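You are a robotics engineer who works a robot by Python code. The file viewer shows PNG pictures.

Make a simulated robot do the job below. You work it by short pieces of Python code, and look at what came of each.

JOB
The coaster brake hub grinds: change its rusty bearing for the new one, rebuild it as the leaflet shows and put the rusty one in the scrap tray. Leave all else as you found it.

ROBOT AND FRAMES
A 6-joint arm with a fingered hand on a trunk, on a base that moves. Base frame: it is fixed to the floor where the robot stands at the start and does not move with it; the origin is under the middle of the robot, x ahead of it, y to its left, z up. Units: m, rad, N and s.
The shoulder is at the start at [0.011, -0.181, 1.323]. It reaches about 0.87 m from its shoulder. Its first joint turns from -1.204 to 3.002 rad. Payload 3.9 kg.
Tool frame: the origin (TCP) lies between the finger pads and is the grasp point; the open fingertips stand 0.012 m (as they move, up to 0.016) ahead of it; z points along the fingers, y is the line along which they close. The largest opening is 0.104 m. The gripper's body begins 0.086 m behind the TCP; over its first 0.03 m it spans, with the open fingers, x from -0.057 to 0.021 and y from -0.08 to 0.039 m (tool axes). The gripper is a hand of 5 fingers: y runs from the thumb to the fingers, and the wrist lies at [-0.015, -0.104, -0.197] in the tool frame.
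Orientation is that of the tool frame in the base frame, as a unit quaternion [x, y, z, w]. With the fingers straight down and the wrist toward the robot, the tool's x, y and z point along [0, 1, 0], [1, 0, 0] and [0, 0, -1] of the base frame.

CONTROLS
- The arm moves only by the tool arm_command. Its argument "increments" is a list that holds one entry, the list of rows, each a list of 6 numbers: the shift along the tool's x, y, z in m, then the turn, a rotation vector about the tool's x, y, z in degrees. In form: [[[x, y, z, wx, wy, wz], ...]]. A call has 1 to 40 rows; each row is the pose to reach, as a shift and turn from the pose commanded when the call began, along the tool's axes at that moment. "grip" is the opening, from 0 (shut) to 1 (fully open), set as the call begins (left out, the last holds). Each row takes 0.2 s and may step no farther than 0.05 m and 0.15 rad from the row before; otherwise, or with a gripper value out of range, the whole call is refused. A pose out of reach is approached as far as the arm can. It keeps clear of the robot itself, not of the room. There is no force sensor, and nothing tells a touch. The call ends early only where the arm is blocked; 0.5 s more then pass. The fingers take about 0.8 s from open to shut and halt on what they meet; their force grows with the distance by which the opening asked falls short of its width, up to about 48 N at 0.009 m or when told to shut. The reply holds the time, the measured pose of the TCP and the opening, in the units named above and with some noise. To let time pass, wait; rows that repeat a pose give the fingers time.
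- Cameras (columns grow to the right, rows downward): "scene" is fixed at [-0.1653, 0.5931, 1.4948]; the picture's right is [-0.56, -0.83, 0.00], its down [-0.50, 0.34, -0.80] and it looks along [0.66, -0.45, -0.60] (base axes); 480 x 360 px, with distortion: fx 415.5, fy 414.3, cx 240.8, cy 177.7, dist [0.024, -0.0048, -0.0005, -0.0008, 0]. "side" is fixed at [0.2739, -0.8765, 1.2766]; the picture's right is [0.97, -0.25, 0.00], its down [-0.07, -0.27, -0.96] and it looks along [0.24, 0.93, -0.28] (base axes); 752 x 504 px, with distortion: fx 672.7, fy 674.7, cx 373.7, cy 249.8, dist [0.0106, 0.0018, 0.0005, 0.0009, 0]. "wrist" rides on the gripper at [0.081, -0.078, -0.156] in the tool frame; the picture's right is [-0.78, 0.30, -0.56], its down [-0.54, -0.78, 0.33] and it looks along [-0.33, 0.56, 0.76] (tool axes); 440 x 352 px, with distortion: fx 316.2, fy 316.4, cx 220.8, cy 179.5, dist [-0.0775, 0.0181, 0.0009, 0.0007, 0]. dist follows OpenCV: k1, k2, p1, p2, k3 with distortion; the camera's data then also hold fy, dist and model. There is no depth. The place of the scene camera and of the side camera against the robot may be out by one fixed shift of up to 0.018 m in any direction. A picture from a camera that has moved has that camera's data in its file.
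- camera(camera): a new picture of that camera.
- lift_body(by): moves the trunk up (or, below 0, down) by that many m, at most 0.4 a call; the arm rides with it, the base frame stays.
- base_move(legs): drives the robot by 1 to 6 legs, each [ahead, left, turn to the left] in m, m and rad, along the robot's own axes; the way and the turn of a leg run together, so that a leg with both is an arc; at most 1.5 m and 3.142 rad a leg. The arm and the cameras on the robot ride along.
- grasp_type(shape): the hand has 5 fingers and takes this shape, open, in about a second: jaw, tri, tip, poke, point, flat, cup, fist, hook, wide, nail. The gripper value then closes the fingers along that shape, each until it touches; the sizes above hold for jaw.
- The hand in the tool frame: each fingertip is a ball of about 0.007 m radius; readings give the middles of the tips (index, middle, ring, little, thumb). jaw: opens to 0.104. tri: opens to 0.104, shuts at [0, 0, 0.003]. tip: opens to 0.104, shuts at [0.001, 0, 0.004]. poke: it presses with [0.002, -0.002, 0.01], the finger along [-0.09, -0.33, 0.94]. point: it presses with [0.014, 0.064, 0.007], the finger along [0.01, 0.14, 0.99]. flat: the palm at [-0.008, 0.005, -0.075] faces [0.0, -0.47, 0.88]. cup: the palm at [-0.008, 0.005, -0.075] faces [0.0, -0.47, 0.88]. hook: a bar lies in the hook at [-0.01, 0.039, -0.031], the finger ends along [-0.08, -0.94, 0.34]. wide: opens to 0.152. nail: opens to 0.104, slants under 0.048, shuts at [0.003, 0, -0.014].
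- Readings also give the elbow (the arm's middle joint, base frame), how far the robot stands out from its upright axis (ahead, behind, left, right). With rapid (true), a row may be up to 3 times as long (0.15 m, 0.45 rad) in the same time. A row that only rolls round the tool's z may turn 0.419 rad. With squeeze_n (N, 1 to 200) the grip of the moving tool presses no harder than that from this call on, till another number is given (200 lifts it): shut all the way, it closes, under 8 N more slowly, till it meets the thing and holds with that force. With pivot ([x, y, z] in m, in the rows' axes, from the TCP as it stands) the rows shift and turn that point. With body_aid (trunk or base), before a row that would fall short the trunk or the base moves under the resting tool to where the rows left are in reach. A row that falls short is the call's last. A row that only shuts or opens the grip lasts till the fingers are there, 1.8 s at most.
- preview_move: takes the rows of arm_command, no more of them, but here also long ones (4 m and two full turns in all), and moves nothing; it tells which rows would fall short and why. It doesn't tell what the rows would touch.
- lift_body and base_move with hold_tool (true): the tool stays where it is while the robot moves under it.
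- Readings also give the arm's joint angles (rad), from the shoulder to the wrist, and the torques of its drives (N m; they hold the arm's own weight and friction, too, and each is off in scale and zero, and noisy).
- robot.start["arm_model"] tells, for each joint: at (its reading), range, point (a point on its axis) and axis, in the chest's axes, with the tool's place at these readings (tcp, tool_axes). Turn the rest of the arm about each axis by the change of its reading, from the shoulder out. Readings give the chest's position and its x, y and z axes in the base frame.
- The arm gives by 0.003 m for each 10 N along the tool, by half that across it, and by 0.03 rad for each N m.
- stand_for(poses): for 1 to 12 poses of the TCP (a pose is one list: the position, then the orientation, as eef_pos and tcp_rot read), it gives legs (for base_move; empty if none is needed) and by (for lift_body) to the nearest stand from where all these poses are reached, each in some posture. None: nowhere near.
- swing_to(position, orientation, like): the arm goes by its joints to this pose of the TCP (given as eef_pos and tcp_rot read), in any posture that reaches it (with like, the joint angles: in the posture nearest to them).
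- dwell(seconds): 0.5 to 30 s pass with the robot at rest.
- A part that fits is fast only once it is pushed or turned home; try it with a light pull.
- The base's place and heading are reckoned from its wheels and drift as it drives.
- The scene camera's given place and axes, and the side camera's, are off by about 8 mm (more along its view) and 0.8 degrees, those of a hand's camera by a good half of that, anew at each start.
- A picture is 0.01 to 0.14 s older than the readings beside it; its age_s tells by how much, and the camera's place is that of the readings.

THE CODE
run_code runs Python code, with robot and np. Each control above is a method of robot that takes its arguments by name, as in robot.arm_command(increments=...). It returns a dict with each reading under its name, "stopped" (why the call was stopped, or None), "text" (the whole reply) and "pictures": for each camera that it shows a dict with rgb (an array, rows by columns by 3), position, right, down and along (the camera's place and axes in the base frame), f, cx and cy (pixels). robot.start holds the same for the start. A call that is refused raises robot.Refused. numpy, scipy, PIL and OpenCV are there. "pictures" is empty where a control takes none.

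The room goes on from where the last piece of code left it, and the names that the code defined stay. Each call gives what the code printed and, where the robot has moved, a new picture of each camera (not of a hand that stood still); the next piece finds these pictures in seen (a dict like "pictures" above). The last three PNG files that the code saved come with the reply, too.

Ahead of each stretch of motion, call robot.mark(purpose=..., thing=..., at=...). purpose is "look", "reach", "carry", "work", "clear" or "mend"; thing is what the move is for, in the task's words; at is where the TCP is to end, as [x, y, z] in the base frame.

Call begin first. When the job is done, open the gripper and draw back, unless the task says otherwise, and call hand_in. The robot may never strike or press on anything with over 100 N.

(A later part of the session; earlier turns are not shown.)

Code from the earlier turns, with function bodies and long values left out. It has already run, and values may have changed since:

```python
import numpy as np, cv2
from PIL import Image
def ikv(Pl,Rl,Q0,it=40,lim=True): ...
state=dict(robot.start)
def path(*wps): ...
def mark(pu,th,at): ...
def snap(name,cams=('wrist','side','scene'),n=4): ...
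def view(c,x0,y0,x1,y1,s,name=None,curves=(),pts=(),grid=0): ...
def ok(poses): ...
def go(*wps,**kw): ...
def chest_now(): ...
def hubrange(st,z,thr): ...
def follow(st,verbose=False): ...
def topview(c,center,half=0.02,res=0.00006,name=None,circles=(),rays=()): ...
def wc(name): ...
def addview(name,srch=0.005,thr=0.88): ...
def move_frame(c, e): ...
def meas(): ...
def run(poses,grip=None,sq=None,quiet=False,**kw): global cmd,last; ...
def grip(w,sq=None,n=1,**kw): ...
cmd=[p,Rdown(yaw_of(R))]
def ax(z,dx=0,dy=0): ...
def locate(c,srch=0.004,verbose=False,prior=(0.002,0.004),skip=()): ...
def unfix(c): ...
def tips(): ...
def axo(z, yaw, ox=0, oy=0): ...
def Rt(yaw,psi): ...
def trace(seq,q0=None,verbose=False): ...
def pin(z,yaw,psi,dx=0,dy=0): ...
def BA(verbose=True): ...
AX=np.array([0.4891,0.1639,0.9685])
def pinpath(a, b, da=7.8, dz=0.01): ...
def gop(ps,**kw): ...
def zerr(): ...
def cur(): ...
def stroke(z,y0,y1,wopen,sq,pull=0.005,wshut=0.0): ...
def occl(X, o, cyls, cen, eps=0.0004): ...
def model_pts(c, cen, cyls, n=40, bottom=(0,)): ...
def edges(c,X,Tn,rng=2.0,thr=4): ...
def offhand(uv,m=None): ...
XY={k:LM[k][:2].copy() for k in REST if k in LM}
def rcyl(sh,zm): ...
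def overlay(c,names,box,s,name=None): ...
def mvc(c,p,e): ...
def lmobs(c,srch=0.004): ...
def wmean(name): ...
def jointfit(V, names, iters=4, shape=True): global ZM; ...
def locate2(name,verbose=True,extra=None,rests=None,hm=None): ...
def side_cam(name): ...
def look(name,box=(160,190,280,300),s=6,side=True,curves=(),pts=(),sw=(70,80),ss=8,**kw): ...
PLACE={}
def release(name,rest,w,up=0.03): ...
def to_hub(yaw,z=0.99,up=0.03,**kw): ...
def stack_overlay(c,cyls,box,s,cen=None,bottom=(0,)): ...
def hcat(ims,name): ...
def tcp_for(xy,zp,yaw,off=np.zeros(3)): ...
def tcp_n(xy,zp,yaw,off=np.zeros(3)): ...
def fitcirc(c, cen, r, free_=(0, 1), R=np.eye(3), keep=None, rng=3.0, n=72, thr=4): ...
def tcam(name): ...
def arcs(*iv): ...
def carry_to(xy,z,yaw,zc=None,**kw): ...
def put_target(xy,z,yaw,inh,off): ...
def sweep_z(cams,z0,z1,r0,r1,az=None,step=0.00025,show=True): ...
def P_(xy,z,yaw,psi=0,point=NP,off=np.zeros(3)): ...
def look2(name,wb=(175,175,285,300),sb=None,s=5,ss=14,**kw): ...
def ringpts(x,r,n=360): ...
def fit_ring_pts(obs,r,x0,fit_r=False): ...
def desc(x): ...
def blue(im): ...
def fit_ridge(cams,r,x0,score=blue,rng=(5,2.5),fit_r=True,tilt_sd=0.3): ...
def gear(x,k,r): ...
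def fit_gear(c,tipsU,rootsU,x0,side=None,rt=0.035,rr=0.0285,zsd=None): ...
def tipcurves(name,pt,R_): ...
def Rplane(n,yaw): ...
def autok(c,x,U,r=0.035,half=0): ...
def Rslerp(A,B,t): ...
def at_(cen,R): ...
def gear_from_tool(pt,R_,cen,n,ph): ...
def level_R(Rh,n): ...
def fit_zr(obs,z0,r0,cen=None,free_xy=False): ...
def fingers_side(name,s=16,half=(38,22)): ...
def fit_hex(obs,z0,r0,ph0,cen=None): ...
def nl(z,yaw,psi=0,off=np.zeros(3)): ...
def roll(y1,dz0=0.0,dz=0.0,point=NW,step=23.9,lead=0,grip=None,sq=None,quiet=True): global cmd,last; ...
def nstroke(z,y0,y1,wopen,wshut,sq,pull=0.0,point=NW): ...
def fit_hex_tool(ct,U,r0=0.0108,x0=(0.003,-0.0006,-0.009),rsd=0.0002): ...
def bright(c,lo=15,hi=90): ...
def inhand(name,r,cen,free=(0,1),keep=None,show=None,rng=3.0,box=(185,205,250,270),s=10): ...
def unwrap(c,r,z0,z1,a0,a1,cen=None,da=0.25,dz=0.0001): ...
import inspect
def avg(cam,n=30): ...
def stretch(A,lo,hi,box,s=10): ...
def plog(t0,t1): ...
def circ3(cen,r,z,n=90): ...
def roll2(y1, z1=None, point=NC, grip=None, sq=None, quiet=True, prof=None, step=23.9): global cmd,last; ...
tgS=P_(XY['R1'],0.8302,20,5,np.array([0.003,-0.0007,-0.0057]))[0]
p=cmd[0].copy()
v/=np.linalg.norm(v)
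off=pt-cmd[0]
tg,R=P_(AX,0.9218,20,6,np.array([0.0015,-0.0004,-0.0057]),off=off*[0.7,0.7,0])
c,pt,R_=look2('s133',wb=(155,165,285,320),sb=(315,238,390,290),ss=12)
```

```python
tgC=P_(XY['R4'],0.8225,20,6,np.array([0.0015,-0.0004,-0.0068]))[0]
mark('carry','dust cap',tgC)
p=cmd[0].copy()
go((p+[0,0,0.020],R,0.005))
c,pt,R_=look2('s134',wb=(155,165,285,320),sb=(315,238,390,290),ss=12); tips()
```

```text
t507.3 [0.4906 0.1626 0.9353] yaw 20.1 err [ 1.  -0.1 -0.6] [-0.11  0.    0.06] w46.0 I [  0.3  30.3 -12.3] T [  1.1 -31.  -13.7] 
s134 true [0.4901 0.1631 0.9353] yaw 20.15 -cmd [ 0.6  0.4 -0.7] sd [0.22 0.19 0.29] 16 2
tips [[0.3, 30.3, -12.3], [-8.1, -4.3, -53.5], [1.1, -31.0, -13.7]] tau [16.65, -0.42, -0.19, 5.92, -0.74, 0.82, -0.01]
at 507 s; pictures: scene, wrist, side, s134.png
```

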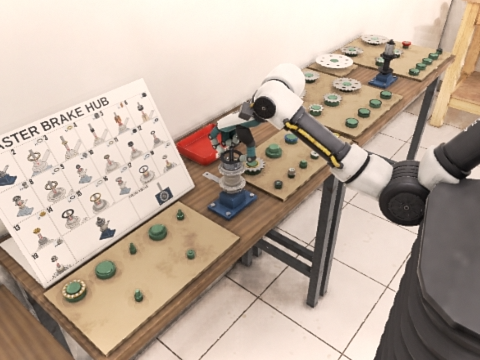

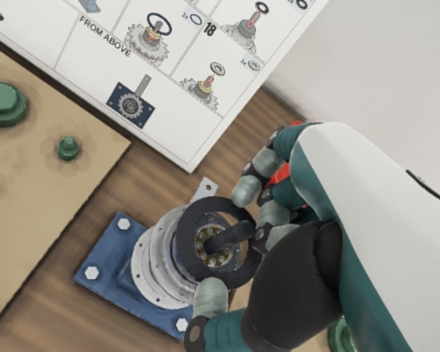

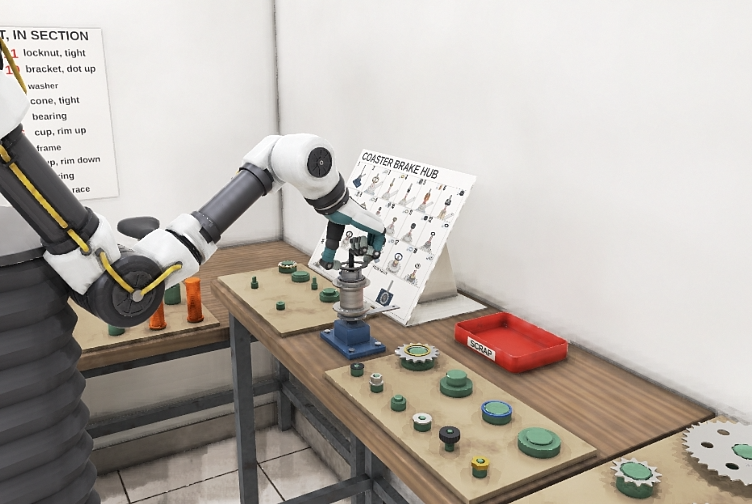

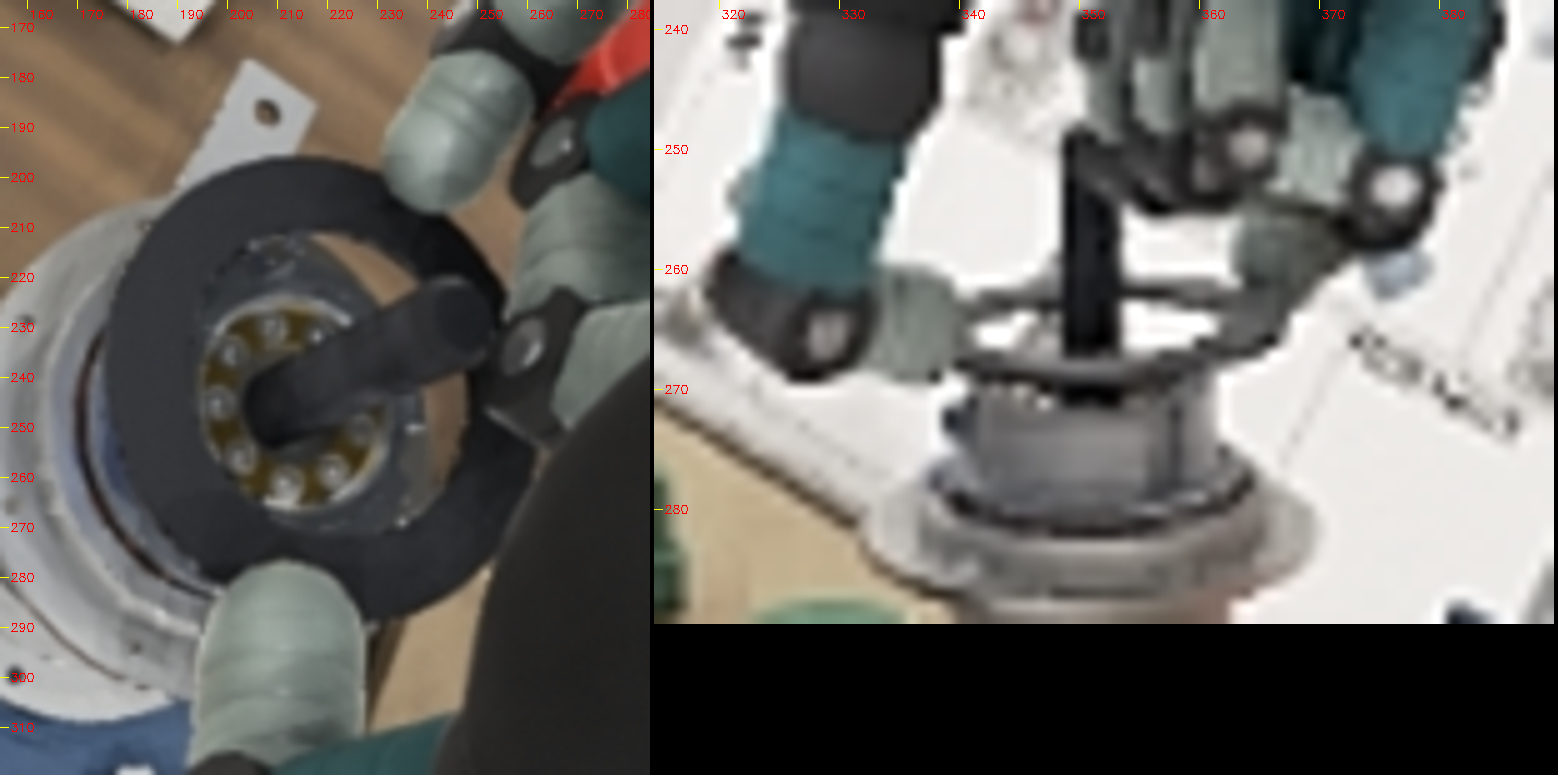

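```python
cc,x=inhand('s134',0.0262,np.array([0.0015,-0.0007,-0.0068]),free=(0,1,3,4))
tgC=P_(XY['R4'],0.8225,20,6,np.array([0.0015,-0.0004,-0.0068]),off=np.array([0.002,0.0015,0]))[0]
p=cmd[0].copy(); v=tgC[:2]-p[:2]; v/=np.linalg.norm(v)
go((np.r_[p[:2],0.976],R,0.014),(np.r_[p[:2]+v*0.08,0.978],R,0.027),(np.r_[tgC[:2],0.855],R,0.04),(np.r_[tgC[:2],0.829],R,0.013))
c,pt,R_=look2('s135',wb=(150,165,285,310),ss=10); tips()
cc,x=inhand('s135',0.0262,np.array([0.0015,-0.0007,-0.0068]),free=(0,1,3,4)); print(pt+R_@cc,XY['R4'])
```

```text
in hand [ 2.8 -1.5 -6.8] tilt [-1.9 -2.8] r 26.2 (24.3, 0.57)
t511.9 [ 0.6391 -0.215   0.8275] yaw 20.2 err [ 1.2  1.  -1.5] [-0.08  0.06  0.22] w43.4 I [  0.3  30.3 -12.3] T [  1.2 -29.6 -14.2] 
s135 true [ 0.6394 -0.2141  0.8276] yaw 20.18 -cmd [ 1.5  1.8 -1.4] sd [0.28 0.25 0.47] 0 1
tips [[0.3, 30.3, -12.3], [-8.1, -2.2, -58.5], [1.2, -29.6, -14.2]] tau [14.79, 12.22, -0.16, 4.9, -0.38, 0.77, 0.03]
in hand [ 2.3  0.3 -6.8] tilt [-2.9 -8.2] r 26.2 (20.1, 0.52)
[ 0.6391 -0.2125  0.8346] [ 0.6393 -0.2138]
at 512 s; pictures: scene, wrist, side, s135.png
```

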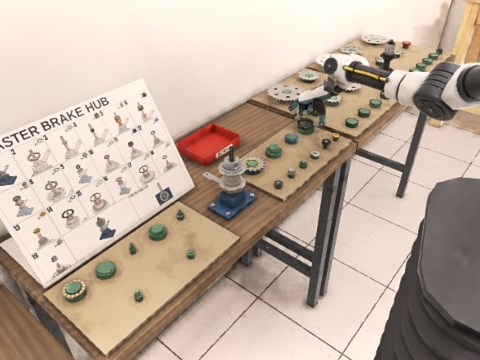

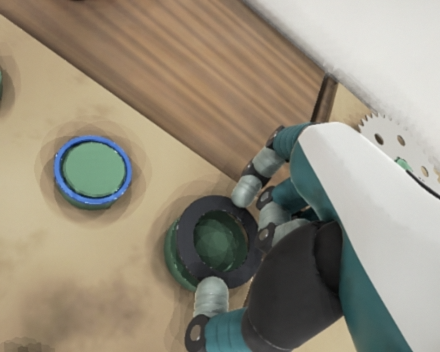

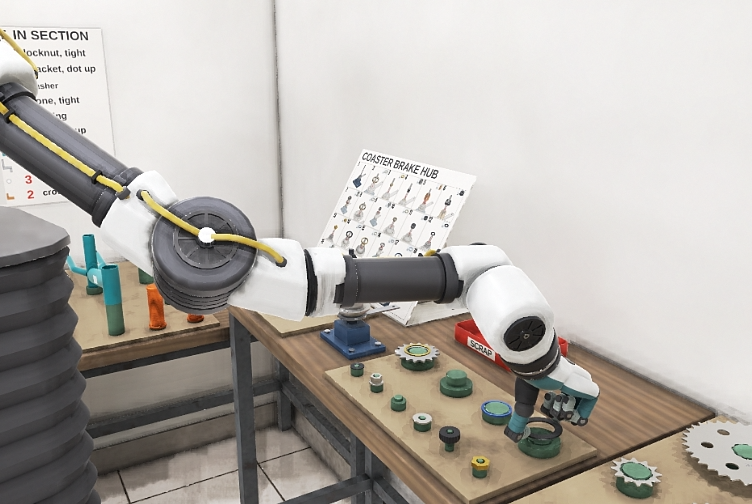

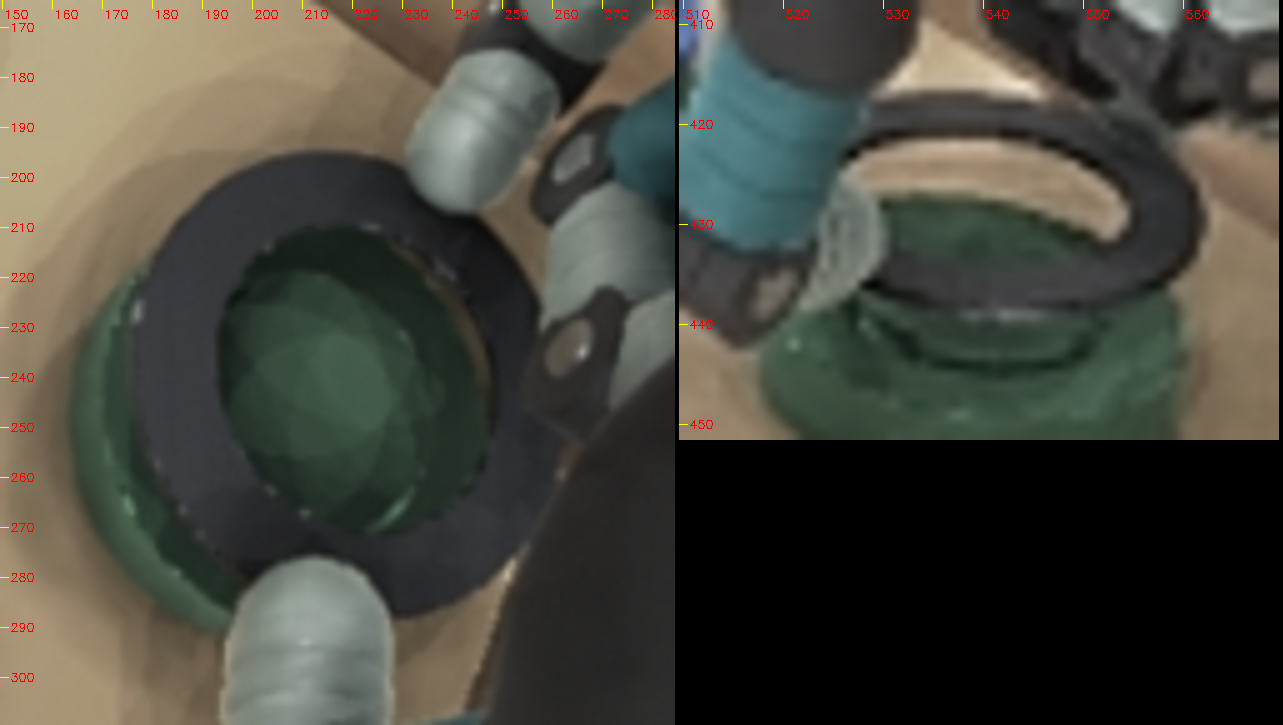

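```python
p=cmd[0].copy(); p[:2]+=[0.0,-0.001]
go((np.r_[p[:2],0.8170],R,0.005))
c,pt,R_=look2('s136',wb=(150,165,285,310),ss=10); tips()
# small bearing: height from two views
c1=locate2('s126',verbose=False)[0]; c2=locate2('s133',verbose=False)[0]; c3=locate2('s123',verbose=False)[0]
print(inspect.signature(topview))
```

```text
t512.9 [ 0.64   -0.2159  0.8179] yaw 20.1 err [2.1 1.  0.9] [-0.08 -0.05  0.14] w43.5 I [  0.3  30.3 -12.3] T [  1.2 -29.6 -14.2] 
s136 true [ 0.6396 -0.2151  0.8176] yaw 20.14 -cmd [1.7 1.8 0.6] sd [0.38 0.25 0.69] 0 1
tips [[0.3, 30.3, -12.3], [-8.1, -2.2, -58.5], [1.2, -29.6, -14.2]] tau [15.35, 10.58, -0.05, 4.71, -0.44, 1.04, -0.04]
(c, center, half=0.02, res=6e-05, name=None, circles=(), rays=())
at 513 s; pictures: scene, wrist, side, s136.png
```

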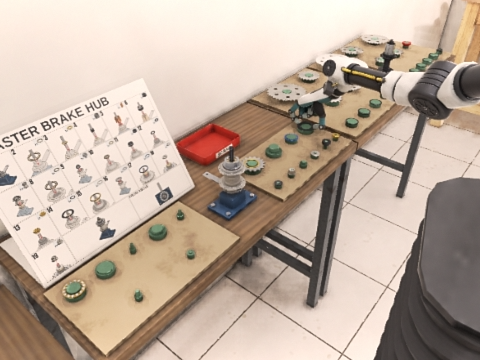

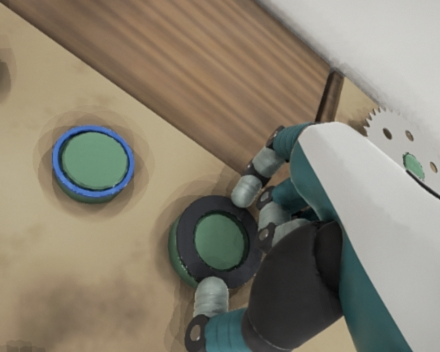

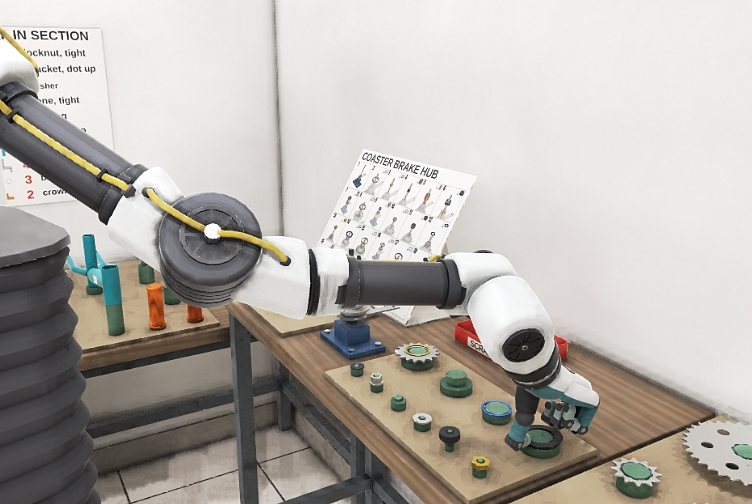

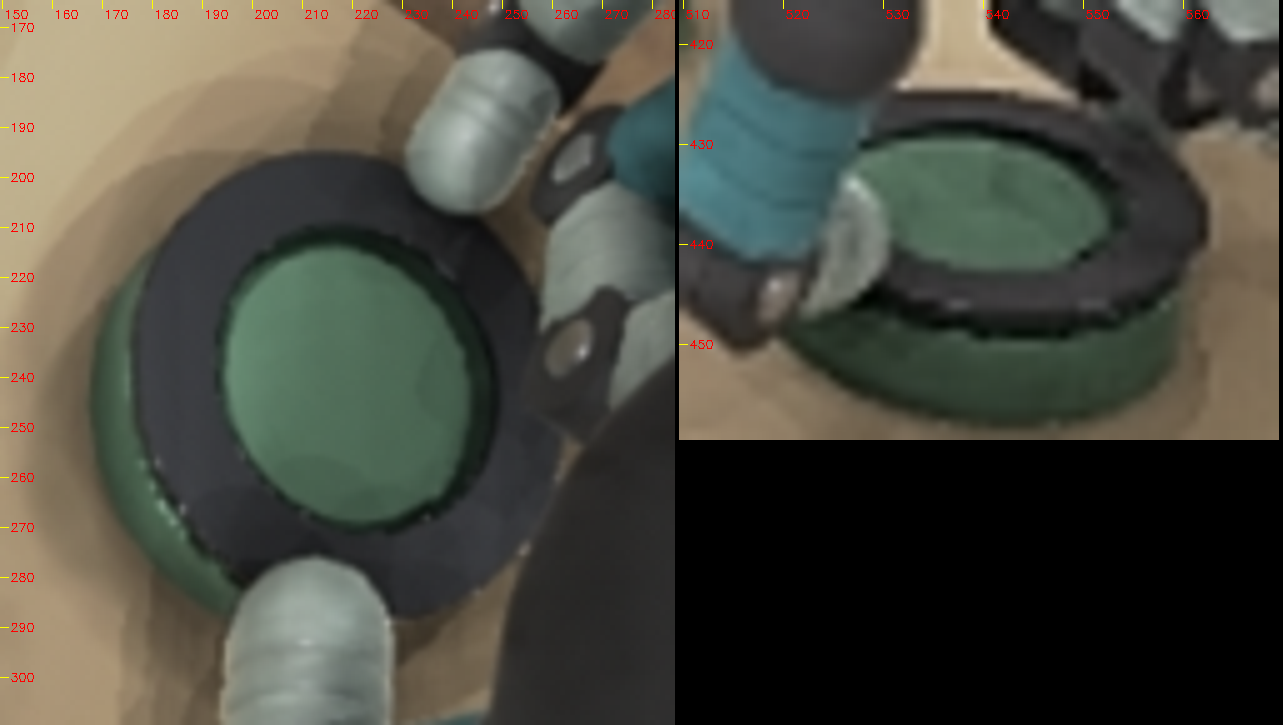

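```python
ims=[]
for cc_,n in [(c1,'s126'),(c2,'s133'),(c3,'s123')]:
    im=topview(cc_,np.r_[AX[:2],0.934],half=0.02,res=8e-5,circles=(0.00475,0.009,0.0115,0.0125,0.0172))
    ims.append(np.array(im))
Image.fromarray(np.hstack(ims)).save('a.png')
d=snap('s137',('side','scene'),n=12)
cd=side_cam('s126'); 
hcat([view(side_cam(n),337,260,365,282,24,curves=[(circ3(AX,0.0172,0.934,60),(255,0,0)),(circ3(AX,0.012,0.934,40),(255,255,0))]) for n in ['s126','s132']],'b.png')
```

```text
at 513 s; pictures: a.png, b.png
```

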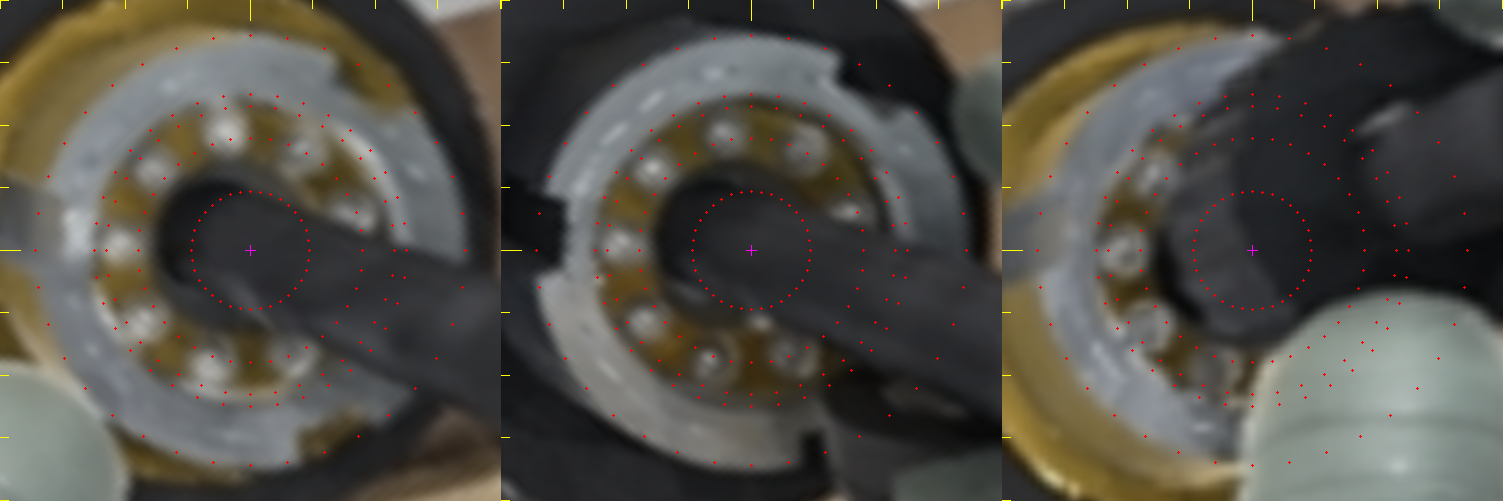

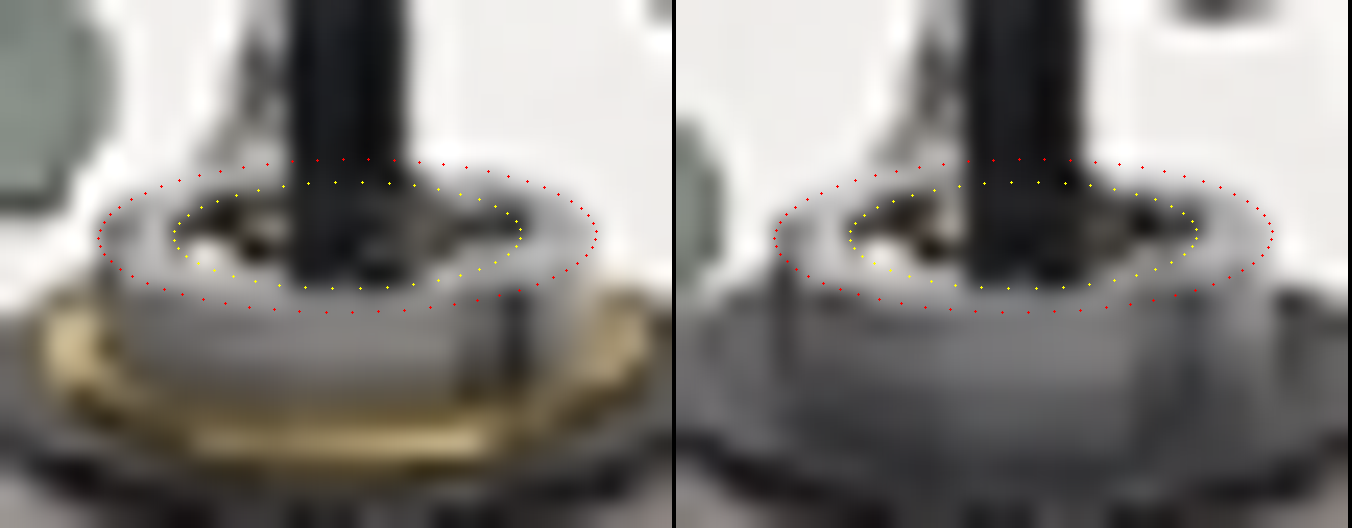

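```python
p=cmd[0].copy(); go((p-[0,0,0.0008],R),quiet=True)
release('dust cap','R4',0.054); PLACE['dust cap']['true']=pt.copy()-[0,0,0.0008]; PLACE['dust cap']['R']=R.copy()
ND=np.array([0.0025,-0.0006,-0.0057])
tg,R=P_(AX,0.9255,20,5,ND)
mark('reach','driver',tg)
p=cmd[0].copy(); v=p[:2]-AX[:2]; v/=np.linalg.norm(v)
go((p+[0,0,0.025],R,0.0125))
go((np.r_[AX[:2]+v*0.085,0.975],R,0.045,0.145),(tg+[0,0,0.058],R,0.03),(tg+[0,0,0.014],R,0.015),grip=0.041,sq=200)
c,pt,R_=look2('s138',wb=(155,165,285,320),sb=(315,238,390,290),ss=12); tips()
```

```text
t514.4 [ 0.639  -0.2162  0.8154] yaw 20.1 err [ 1.1  0.7 -0.8] [-0.05 -0.01  0.13] w54.6 I [ 0.3 33.9 -8.7] T [  0.2 -35.   -9.9] 
t515.3 [ 0.6396 -0.2163  0.8408] yaw 20.1 err [ 1.7  0.6 -0.4] [0.27 0.27 0.08] w54.6 I [ 0.3 33.9 -8.7] T [  0.2 -35.   -9.9] 
t519.2 [0.4908 0.163  0.9341] yaw 20.1 err [0.4 0.7 0.5] [-0.01  0.15  0.1 ] w41.1 I [  1.3  28.1 -14.5] T [  1.5 -27.4 -15.9] 
s138 true [0.4903 0.1629 0.9334] yaw 20.16 -cmd [-0.   0.7 -0.2] sd [0.23 0.18 0.26] 16 2
tips [[1.3, 28.1, -14.5], [-9.1, -2.6, -47.1], [1.5, -27.4, -15.9]] tau [17.92, 0.43, -0.15, 5.6, -0.61, 1.05, 0.03]
at 519 s; pictures: scene, wrist, side, s138.png
```

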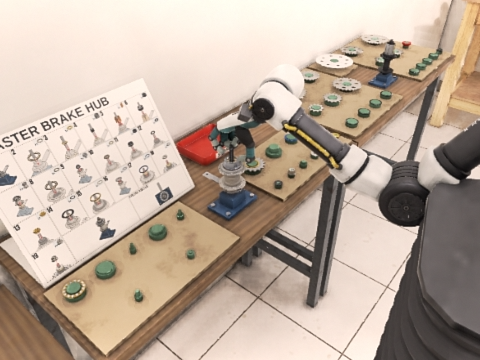

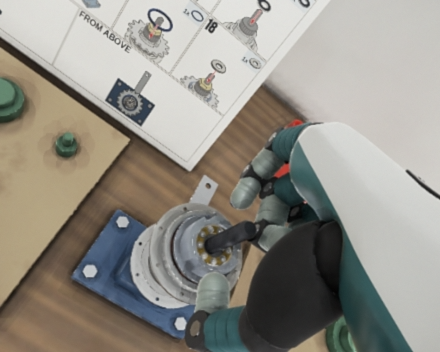

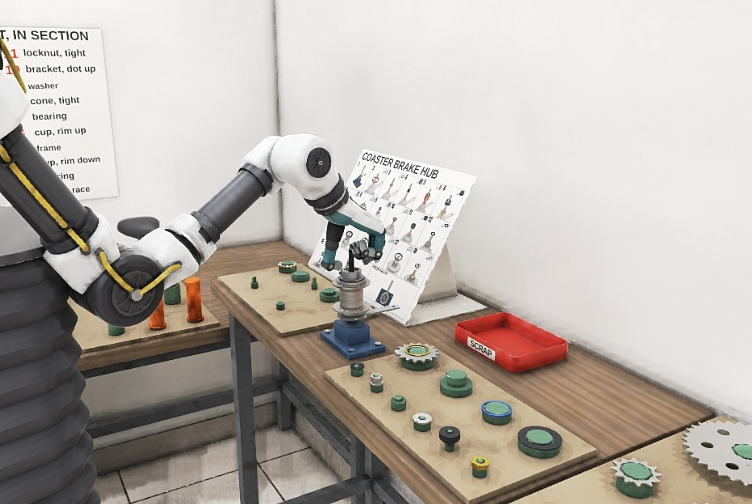

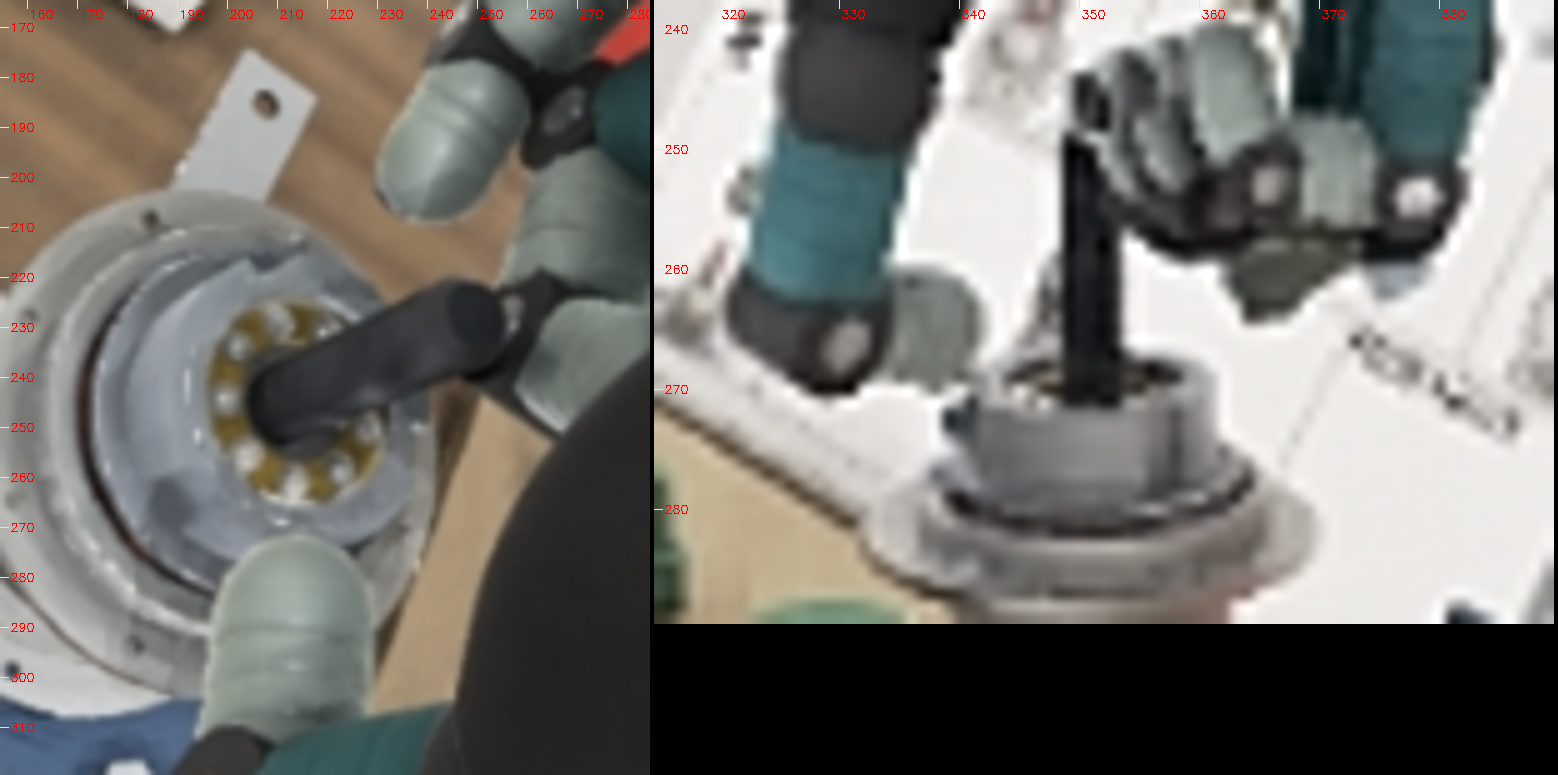

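```python
off=pt-cmd[0]
tg,R=P_(AX,0.9255,20,5,ND,off=off*[0.8,0.8,0])
go((tg,R,0.007)); grip(0.022,15)
mark('carry','driver',np.r_[XY['L4'],0.86])
go((tg+[0,0,0.012],R,0.004))
c,pt,R_=look2('s139',wb=(155,165,285,320),sb=(315,238,390,290),ss=12); tips()
```

```text
t520.2 [0.4913 0.1602 0.9187] yaw 20.1 err [ 0.9 -1.5 -0.9] [-0.04  0.21  0.07] w41.1 I [  1.3  28.1 -14.5] T [  1.5 -27.4 -15.9] 
t521.1 [0.4914 0.1602 0.9188] yaw 20.0 err [ 1.1 -1.4 -0.8] [-0.06  0.22  0.05] w30.2 I [  2.3  21.5 -15. ] T [  2.2 -24.3 -14.8] 
t522.1 [0.4905 0.1612 0.9311] yaw 20.1 err [ 0.1 -0.4 -0.5] [0.08 0.08 0.12] w27.3 I [  2.8  20.6 -12.6] T [  1.7 -22.6 -14.7] 
s139 true [0.4906 0.1616 0.9308] yaw 20.16 -cmd [ 0.2 -0.  -0.8] sd [0.24 0.19 0.34] 14 2
tips [[2.8, 20.6, -12.6], [-9.2, -2.1, -59.2], [1.7, -22.6, -14.7]] tau [17.46, -0.52, -0.05, 6.21, -0.38, 0.85, 0.04]
at 522 s; pictures: scene, wrist, side, s139.png
```

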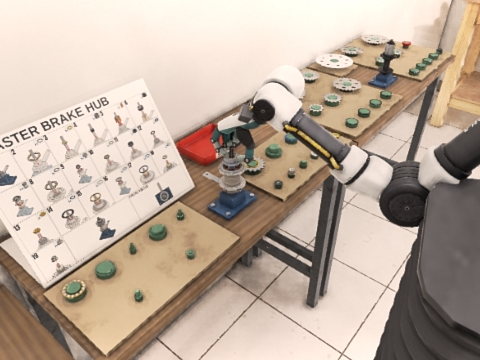

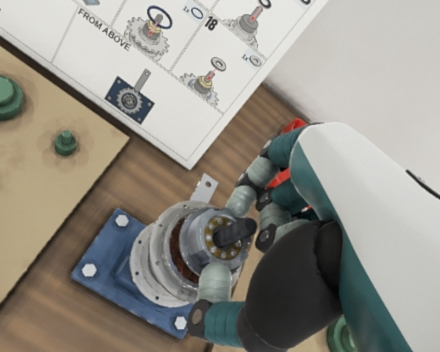

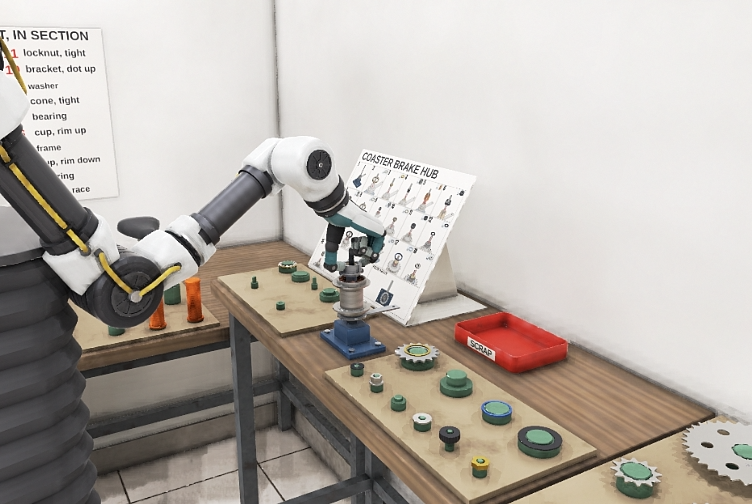

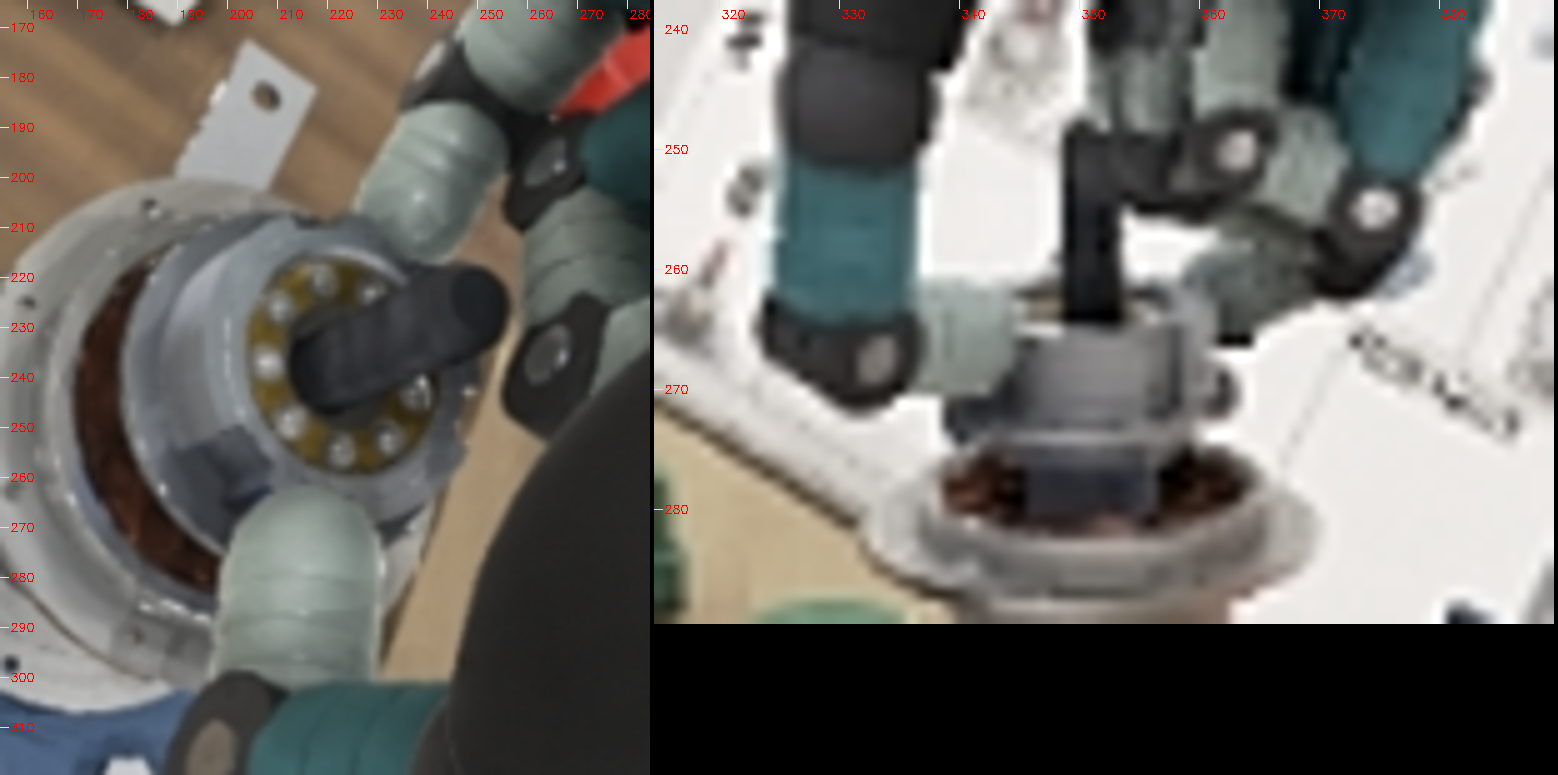

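```python
p=cmd[0].copy()
go((p+[0,0,0.040],R,0.008))
c,pt,R_=look2('s140',wb=(135,165,285,320),sb=(315,215,390,290),ss=10); tips()
```

```text
t523.5 [0.4906 0.1615 0.9708] yaw 20.1 err [ 0.2 -0.2 -0.8] [0.05 0.04 0.12] w27.3 I [  2.8  20.6 -12.6] T [  1.7 -22.6 -14.7] 
s140 true [0.4903 0.1618 0.9706] yaw 20.15 -cmd [-0.1  0.2 -1. ] sd [0.24 0.19 0.29] 19 2
tips [[2.8, 20.6, -12.6], [-9.2, -2.1, -59.2], [1.7, -22.6, -14.7]] tau [18.69, -0.79, -0.16, 6.09, -0.48, 0.74, 0.02]
at 524 s; pictures: scene, wrist, side, s140.png
```

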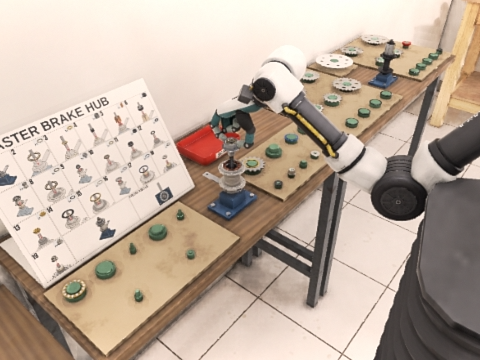

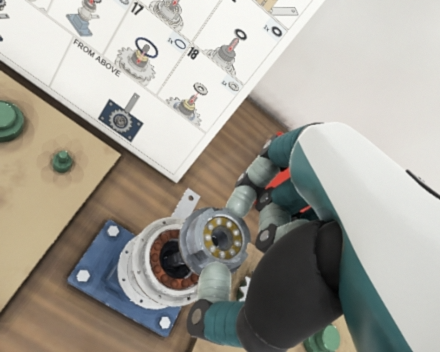

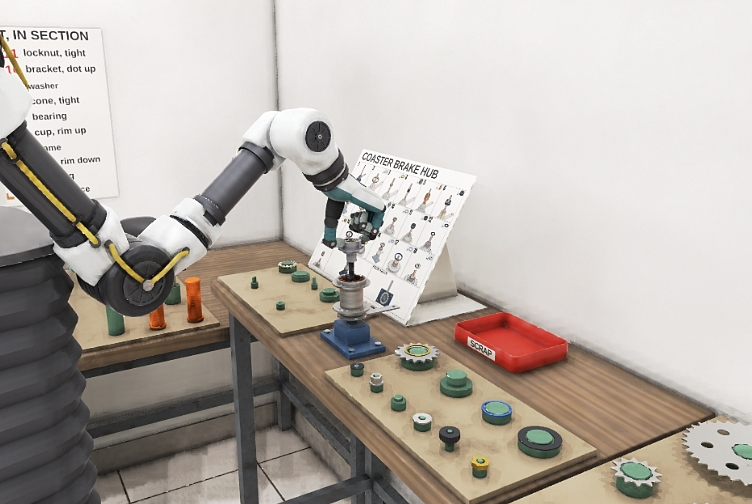

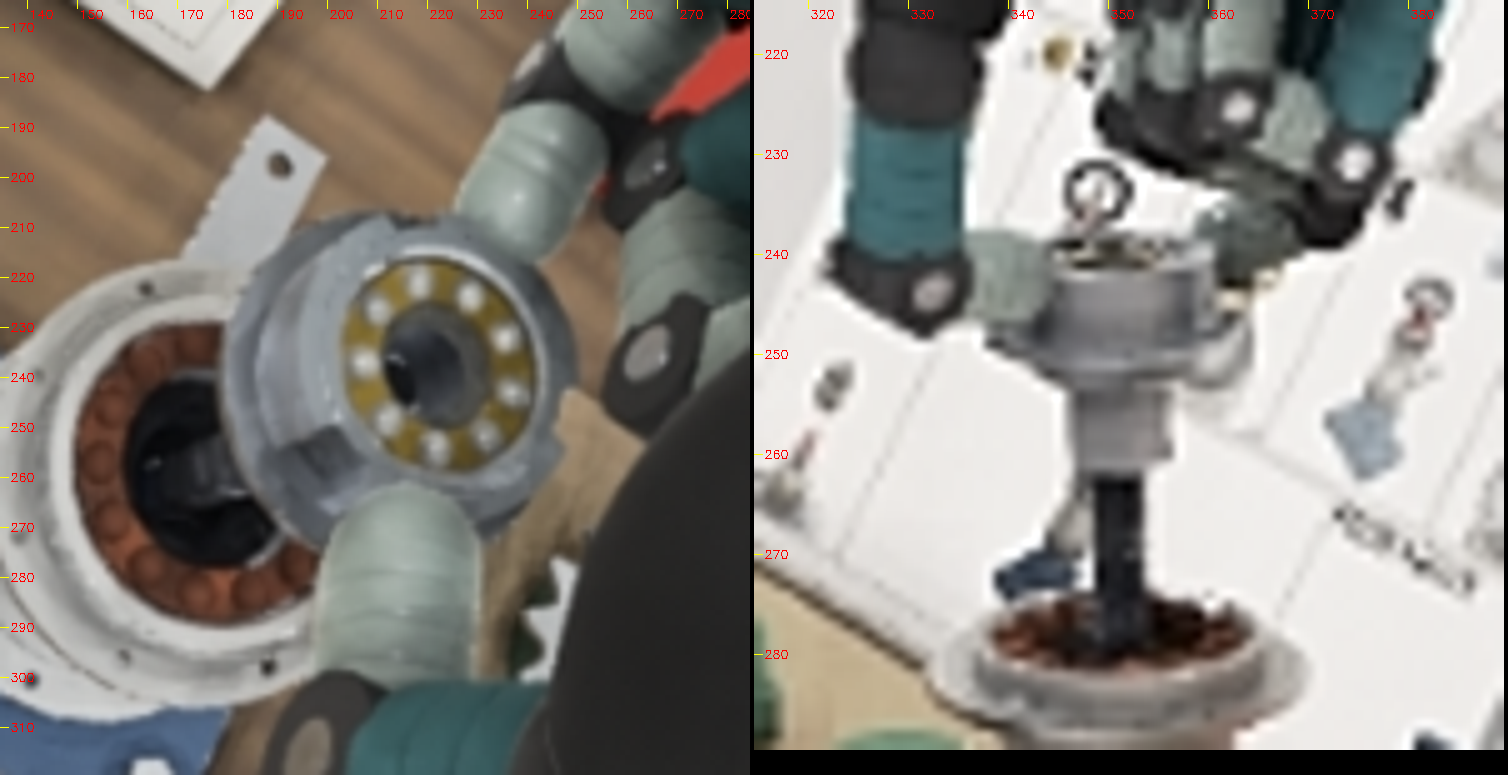

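```python
cc,x=inhand('s140',0.0123,np.array([0.003,-0.0015,-0.0135]),free=(0,1),keep=arcs((0,360)),rng=1.5)
print('world',pt+R_@cc)
DI=np.array([0.0025,-0.0012,-0.0057])
tg,R2=P_(XY['L4'],0.8477,40,5,DI)
mark('carry','driver',tg)
p=cmd[0].copy(); v=tg[:2]-p[:2]; v/=np.linalg.norm(v)
wps=[(np.r_[p[:2],1.003],R,0.011),(np.r_[p[:2]+v*0.065,1.004],Rt(30,5),0.022),(np.r_[tg[:2],0.92],R2,0.03),(np.r_[tg[:2],0.862],R2,0.02)]
ps=path(*wps); print(ok(ps))
qn=np.array(state['joint angles']); cN=np.array(state['chest position']); RN=np.array(state['chest axes']).T
o=trace(ps); print([(bool(a[0]),round(float(a[3]),3)) for a in o]); print(o[-1][1],o[-1][4])
Q,en,sv,pp=ikv(((ps[-1][0]-cN)@RN)[None],(RN.T@ps[-1][1])[None],o[-1][1][None]); print(cN+pp[0]@RN.T)
```

```text
in hand [  4.2  -1.1 -13.5] tilt [0. 0.] r 12.3 (62.0, 0.67)
world [0.4883 0.1643 0.9844]
True
[(True, 0.041), (True, 0.045), (True, 0.048), (True, 0.05), (True, 0.054), (True, 0.061), (True, 0.059), (True, 0.06), (True, 0.063), (True, 0.069), (True, 0.066), (True, 0.064), (True, 0.063)]
[ 0.6888 -0.1695  0.      1.0513 -0.0064 -1.09   -0.0613] [0.1713 0.0731 1.0461]
[[-0.03   -0.0317  1.2826]
 [ 0.006  -0.0914  1.2828]
 [ 0.1713  0.0731  1.0461]
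 [ 0.2503  0.1354  1.0322]
 [ 0.4519  0.2063  1.057 ]
 [ 0.4748  0.2305  1.0133]]
at 524 s; pictures: scene, wrist, side
```

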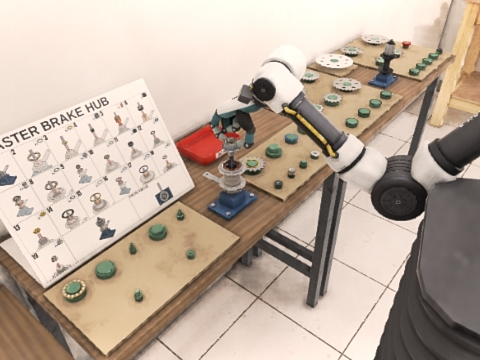

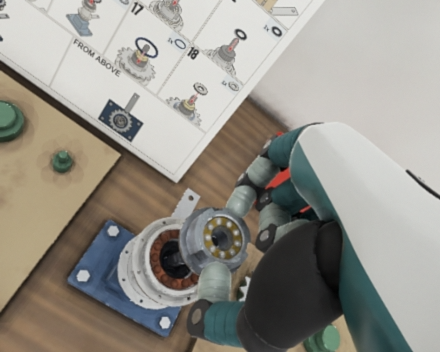

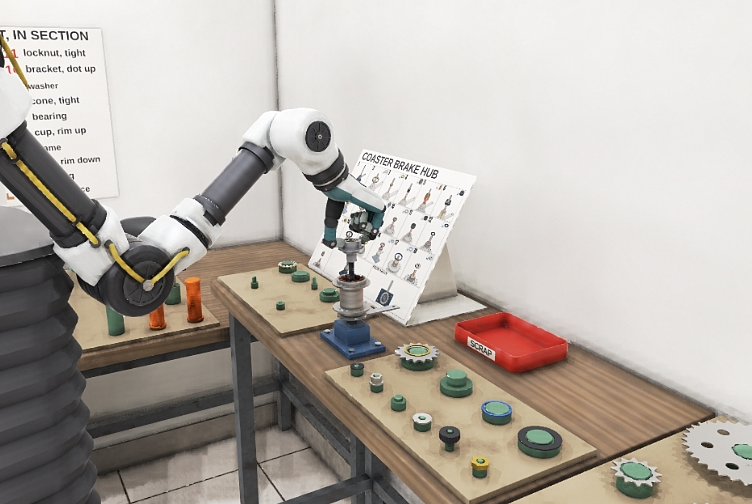

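```python
for yw_ in (15,20,25,30):
    tg,R2=P_(XY['L4'],0.8477,yw_,5,DI)
    wps=[(np.r_[p[:2],1.003],R,0.011),(np.r_[p[:2]+v*0.065,1.004],Rt((20+yw_)/2,5),0.022),(np.r_[tg[:2],0.92],R2,0.03),(tg,R2,0.02)]
    ps=path(*wps); o=trace(ps)
    Q,en,sv,pp=ikv(((ps[-1][0]-cN)@RN)[None],(RN.T@ps[-1][1])[None],o[-1][1][None]); W=cN+pp[0]@RN.T
    print(yw_,ok(ps),all(a[0] for a in o),o[-1][1].round(2),'sv %.3f'%sv[0],W[4],'dist %.3f'%np.linalg.norm(W[4]-ax(0.9695)))
```

```text
would fall short: row 10 (row 10: the arm would meet the robot's body; short by 0.01 m and 0.0 rad; another posture of the arm reaches the last pose; with body_aid the robot looks for a place from which the rows are in reach)
15 False True [ 0.66 -0.25  0.    0.95 -0.42 -0.99  0.52] sv 0.094 [0.4182 0.2391 1.0368] dist 0.123
20 True True [ 0.66 -0.23  0.    0.97 -0.34 -0.99  0.4 ] sv 0.096 [0.4238 0.2314 1.0368] dist 0.116
25 True True [ 0.66 -0.22  0.    0.98 -0.25 -0.99  0.28] sv 0.098 [0.43   0.2242 1.0368] dist 0.108
30 True True [ 0.66 -0.2   0.    0.99 -0.17 -1.    0.16] sv 0.099 [0.4368 0.2176 1.0368] dist 0.101
at 524 s; pictures: scene, wrist, side
```

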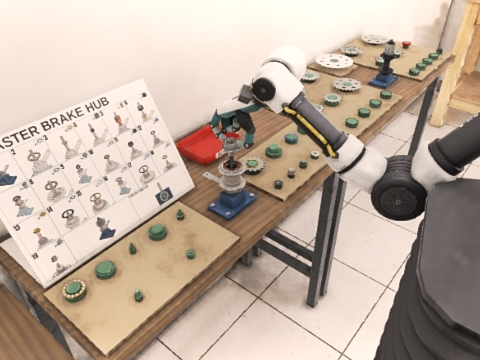

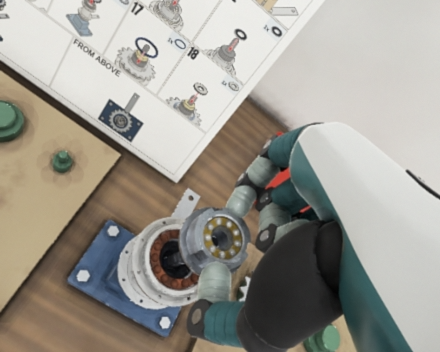

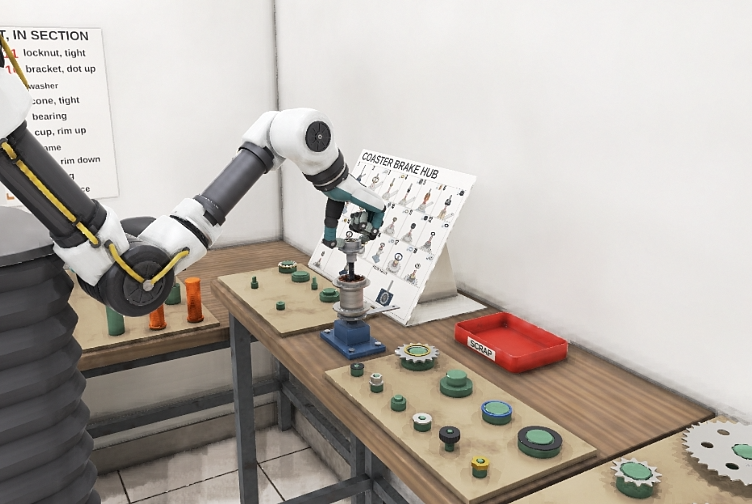

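```python
DI=np.array([0.003,-0.0011,-0.0057])
tg,R2=P_(XY['L4'],0.8477,25,5,DI)
go((np.r_[p[:2],1.003],R,0.011),(np.r_[p[:2]+v*0.065,1.004],Rt(22.5,5),0.022),(np.r_[tg[:2],0.92],R2,0.03),(np.r_[tg[:2],0.863],R2,0.02))
d=snap('s141'); c,pt,R_=locate2('s141')
hcat([view(c,150,185,270,300,6,grid=10),view(d['scene'],155,180,215,230,12,grid=10)],'a.png'); tips()
cc,x=inhand('s141',0.0123,np.array([0.003,-0.0015,-0.0135]),free=(0,1),keep=arcs((0,360)),rng=1.5)
print('world',pt+R_@cc,XY['L4'])
```

```text
t526.5 [0.5114 0.2958 0.8626] yaw 25.1 err [ 0.3 -1.1 -0.4] [0.19 0.13 0.05] w27.2 I [  2.8  20.6 -12.6] T [  1.7 -22.6 -14.7] 
s141 true [0.5111 0.2968 0.8626] yaw 25.10 -cmd [-0.1 -0.1 -0.4] sd [0.13 0.07 0.23] 8 3
tips [[2.8, 20.6, -12.6], [-9.2, -2.1, -59.2], [1.7, -22.6, -14.7]] tau [21.39, -2.31, -0.07, 6.76, -0.79, 1.22, 0.05]
in hand [  4.4  -1.3 -13.5] tilt [0. 0.] r 12.3 (59.3, 0.72)
world [0.5086 0.2992 0.8764] [0.5091 0.2987]
at 527 s; pictures: scene, wrist, side, a.png
```

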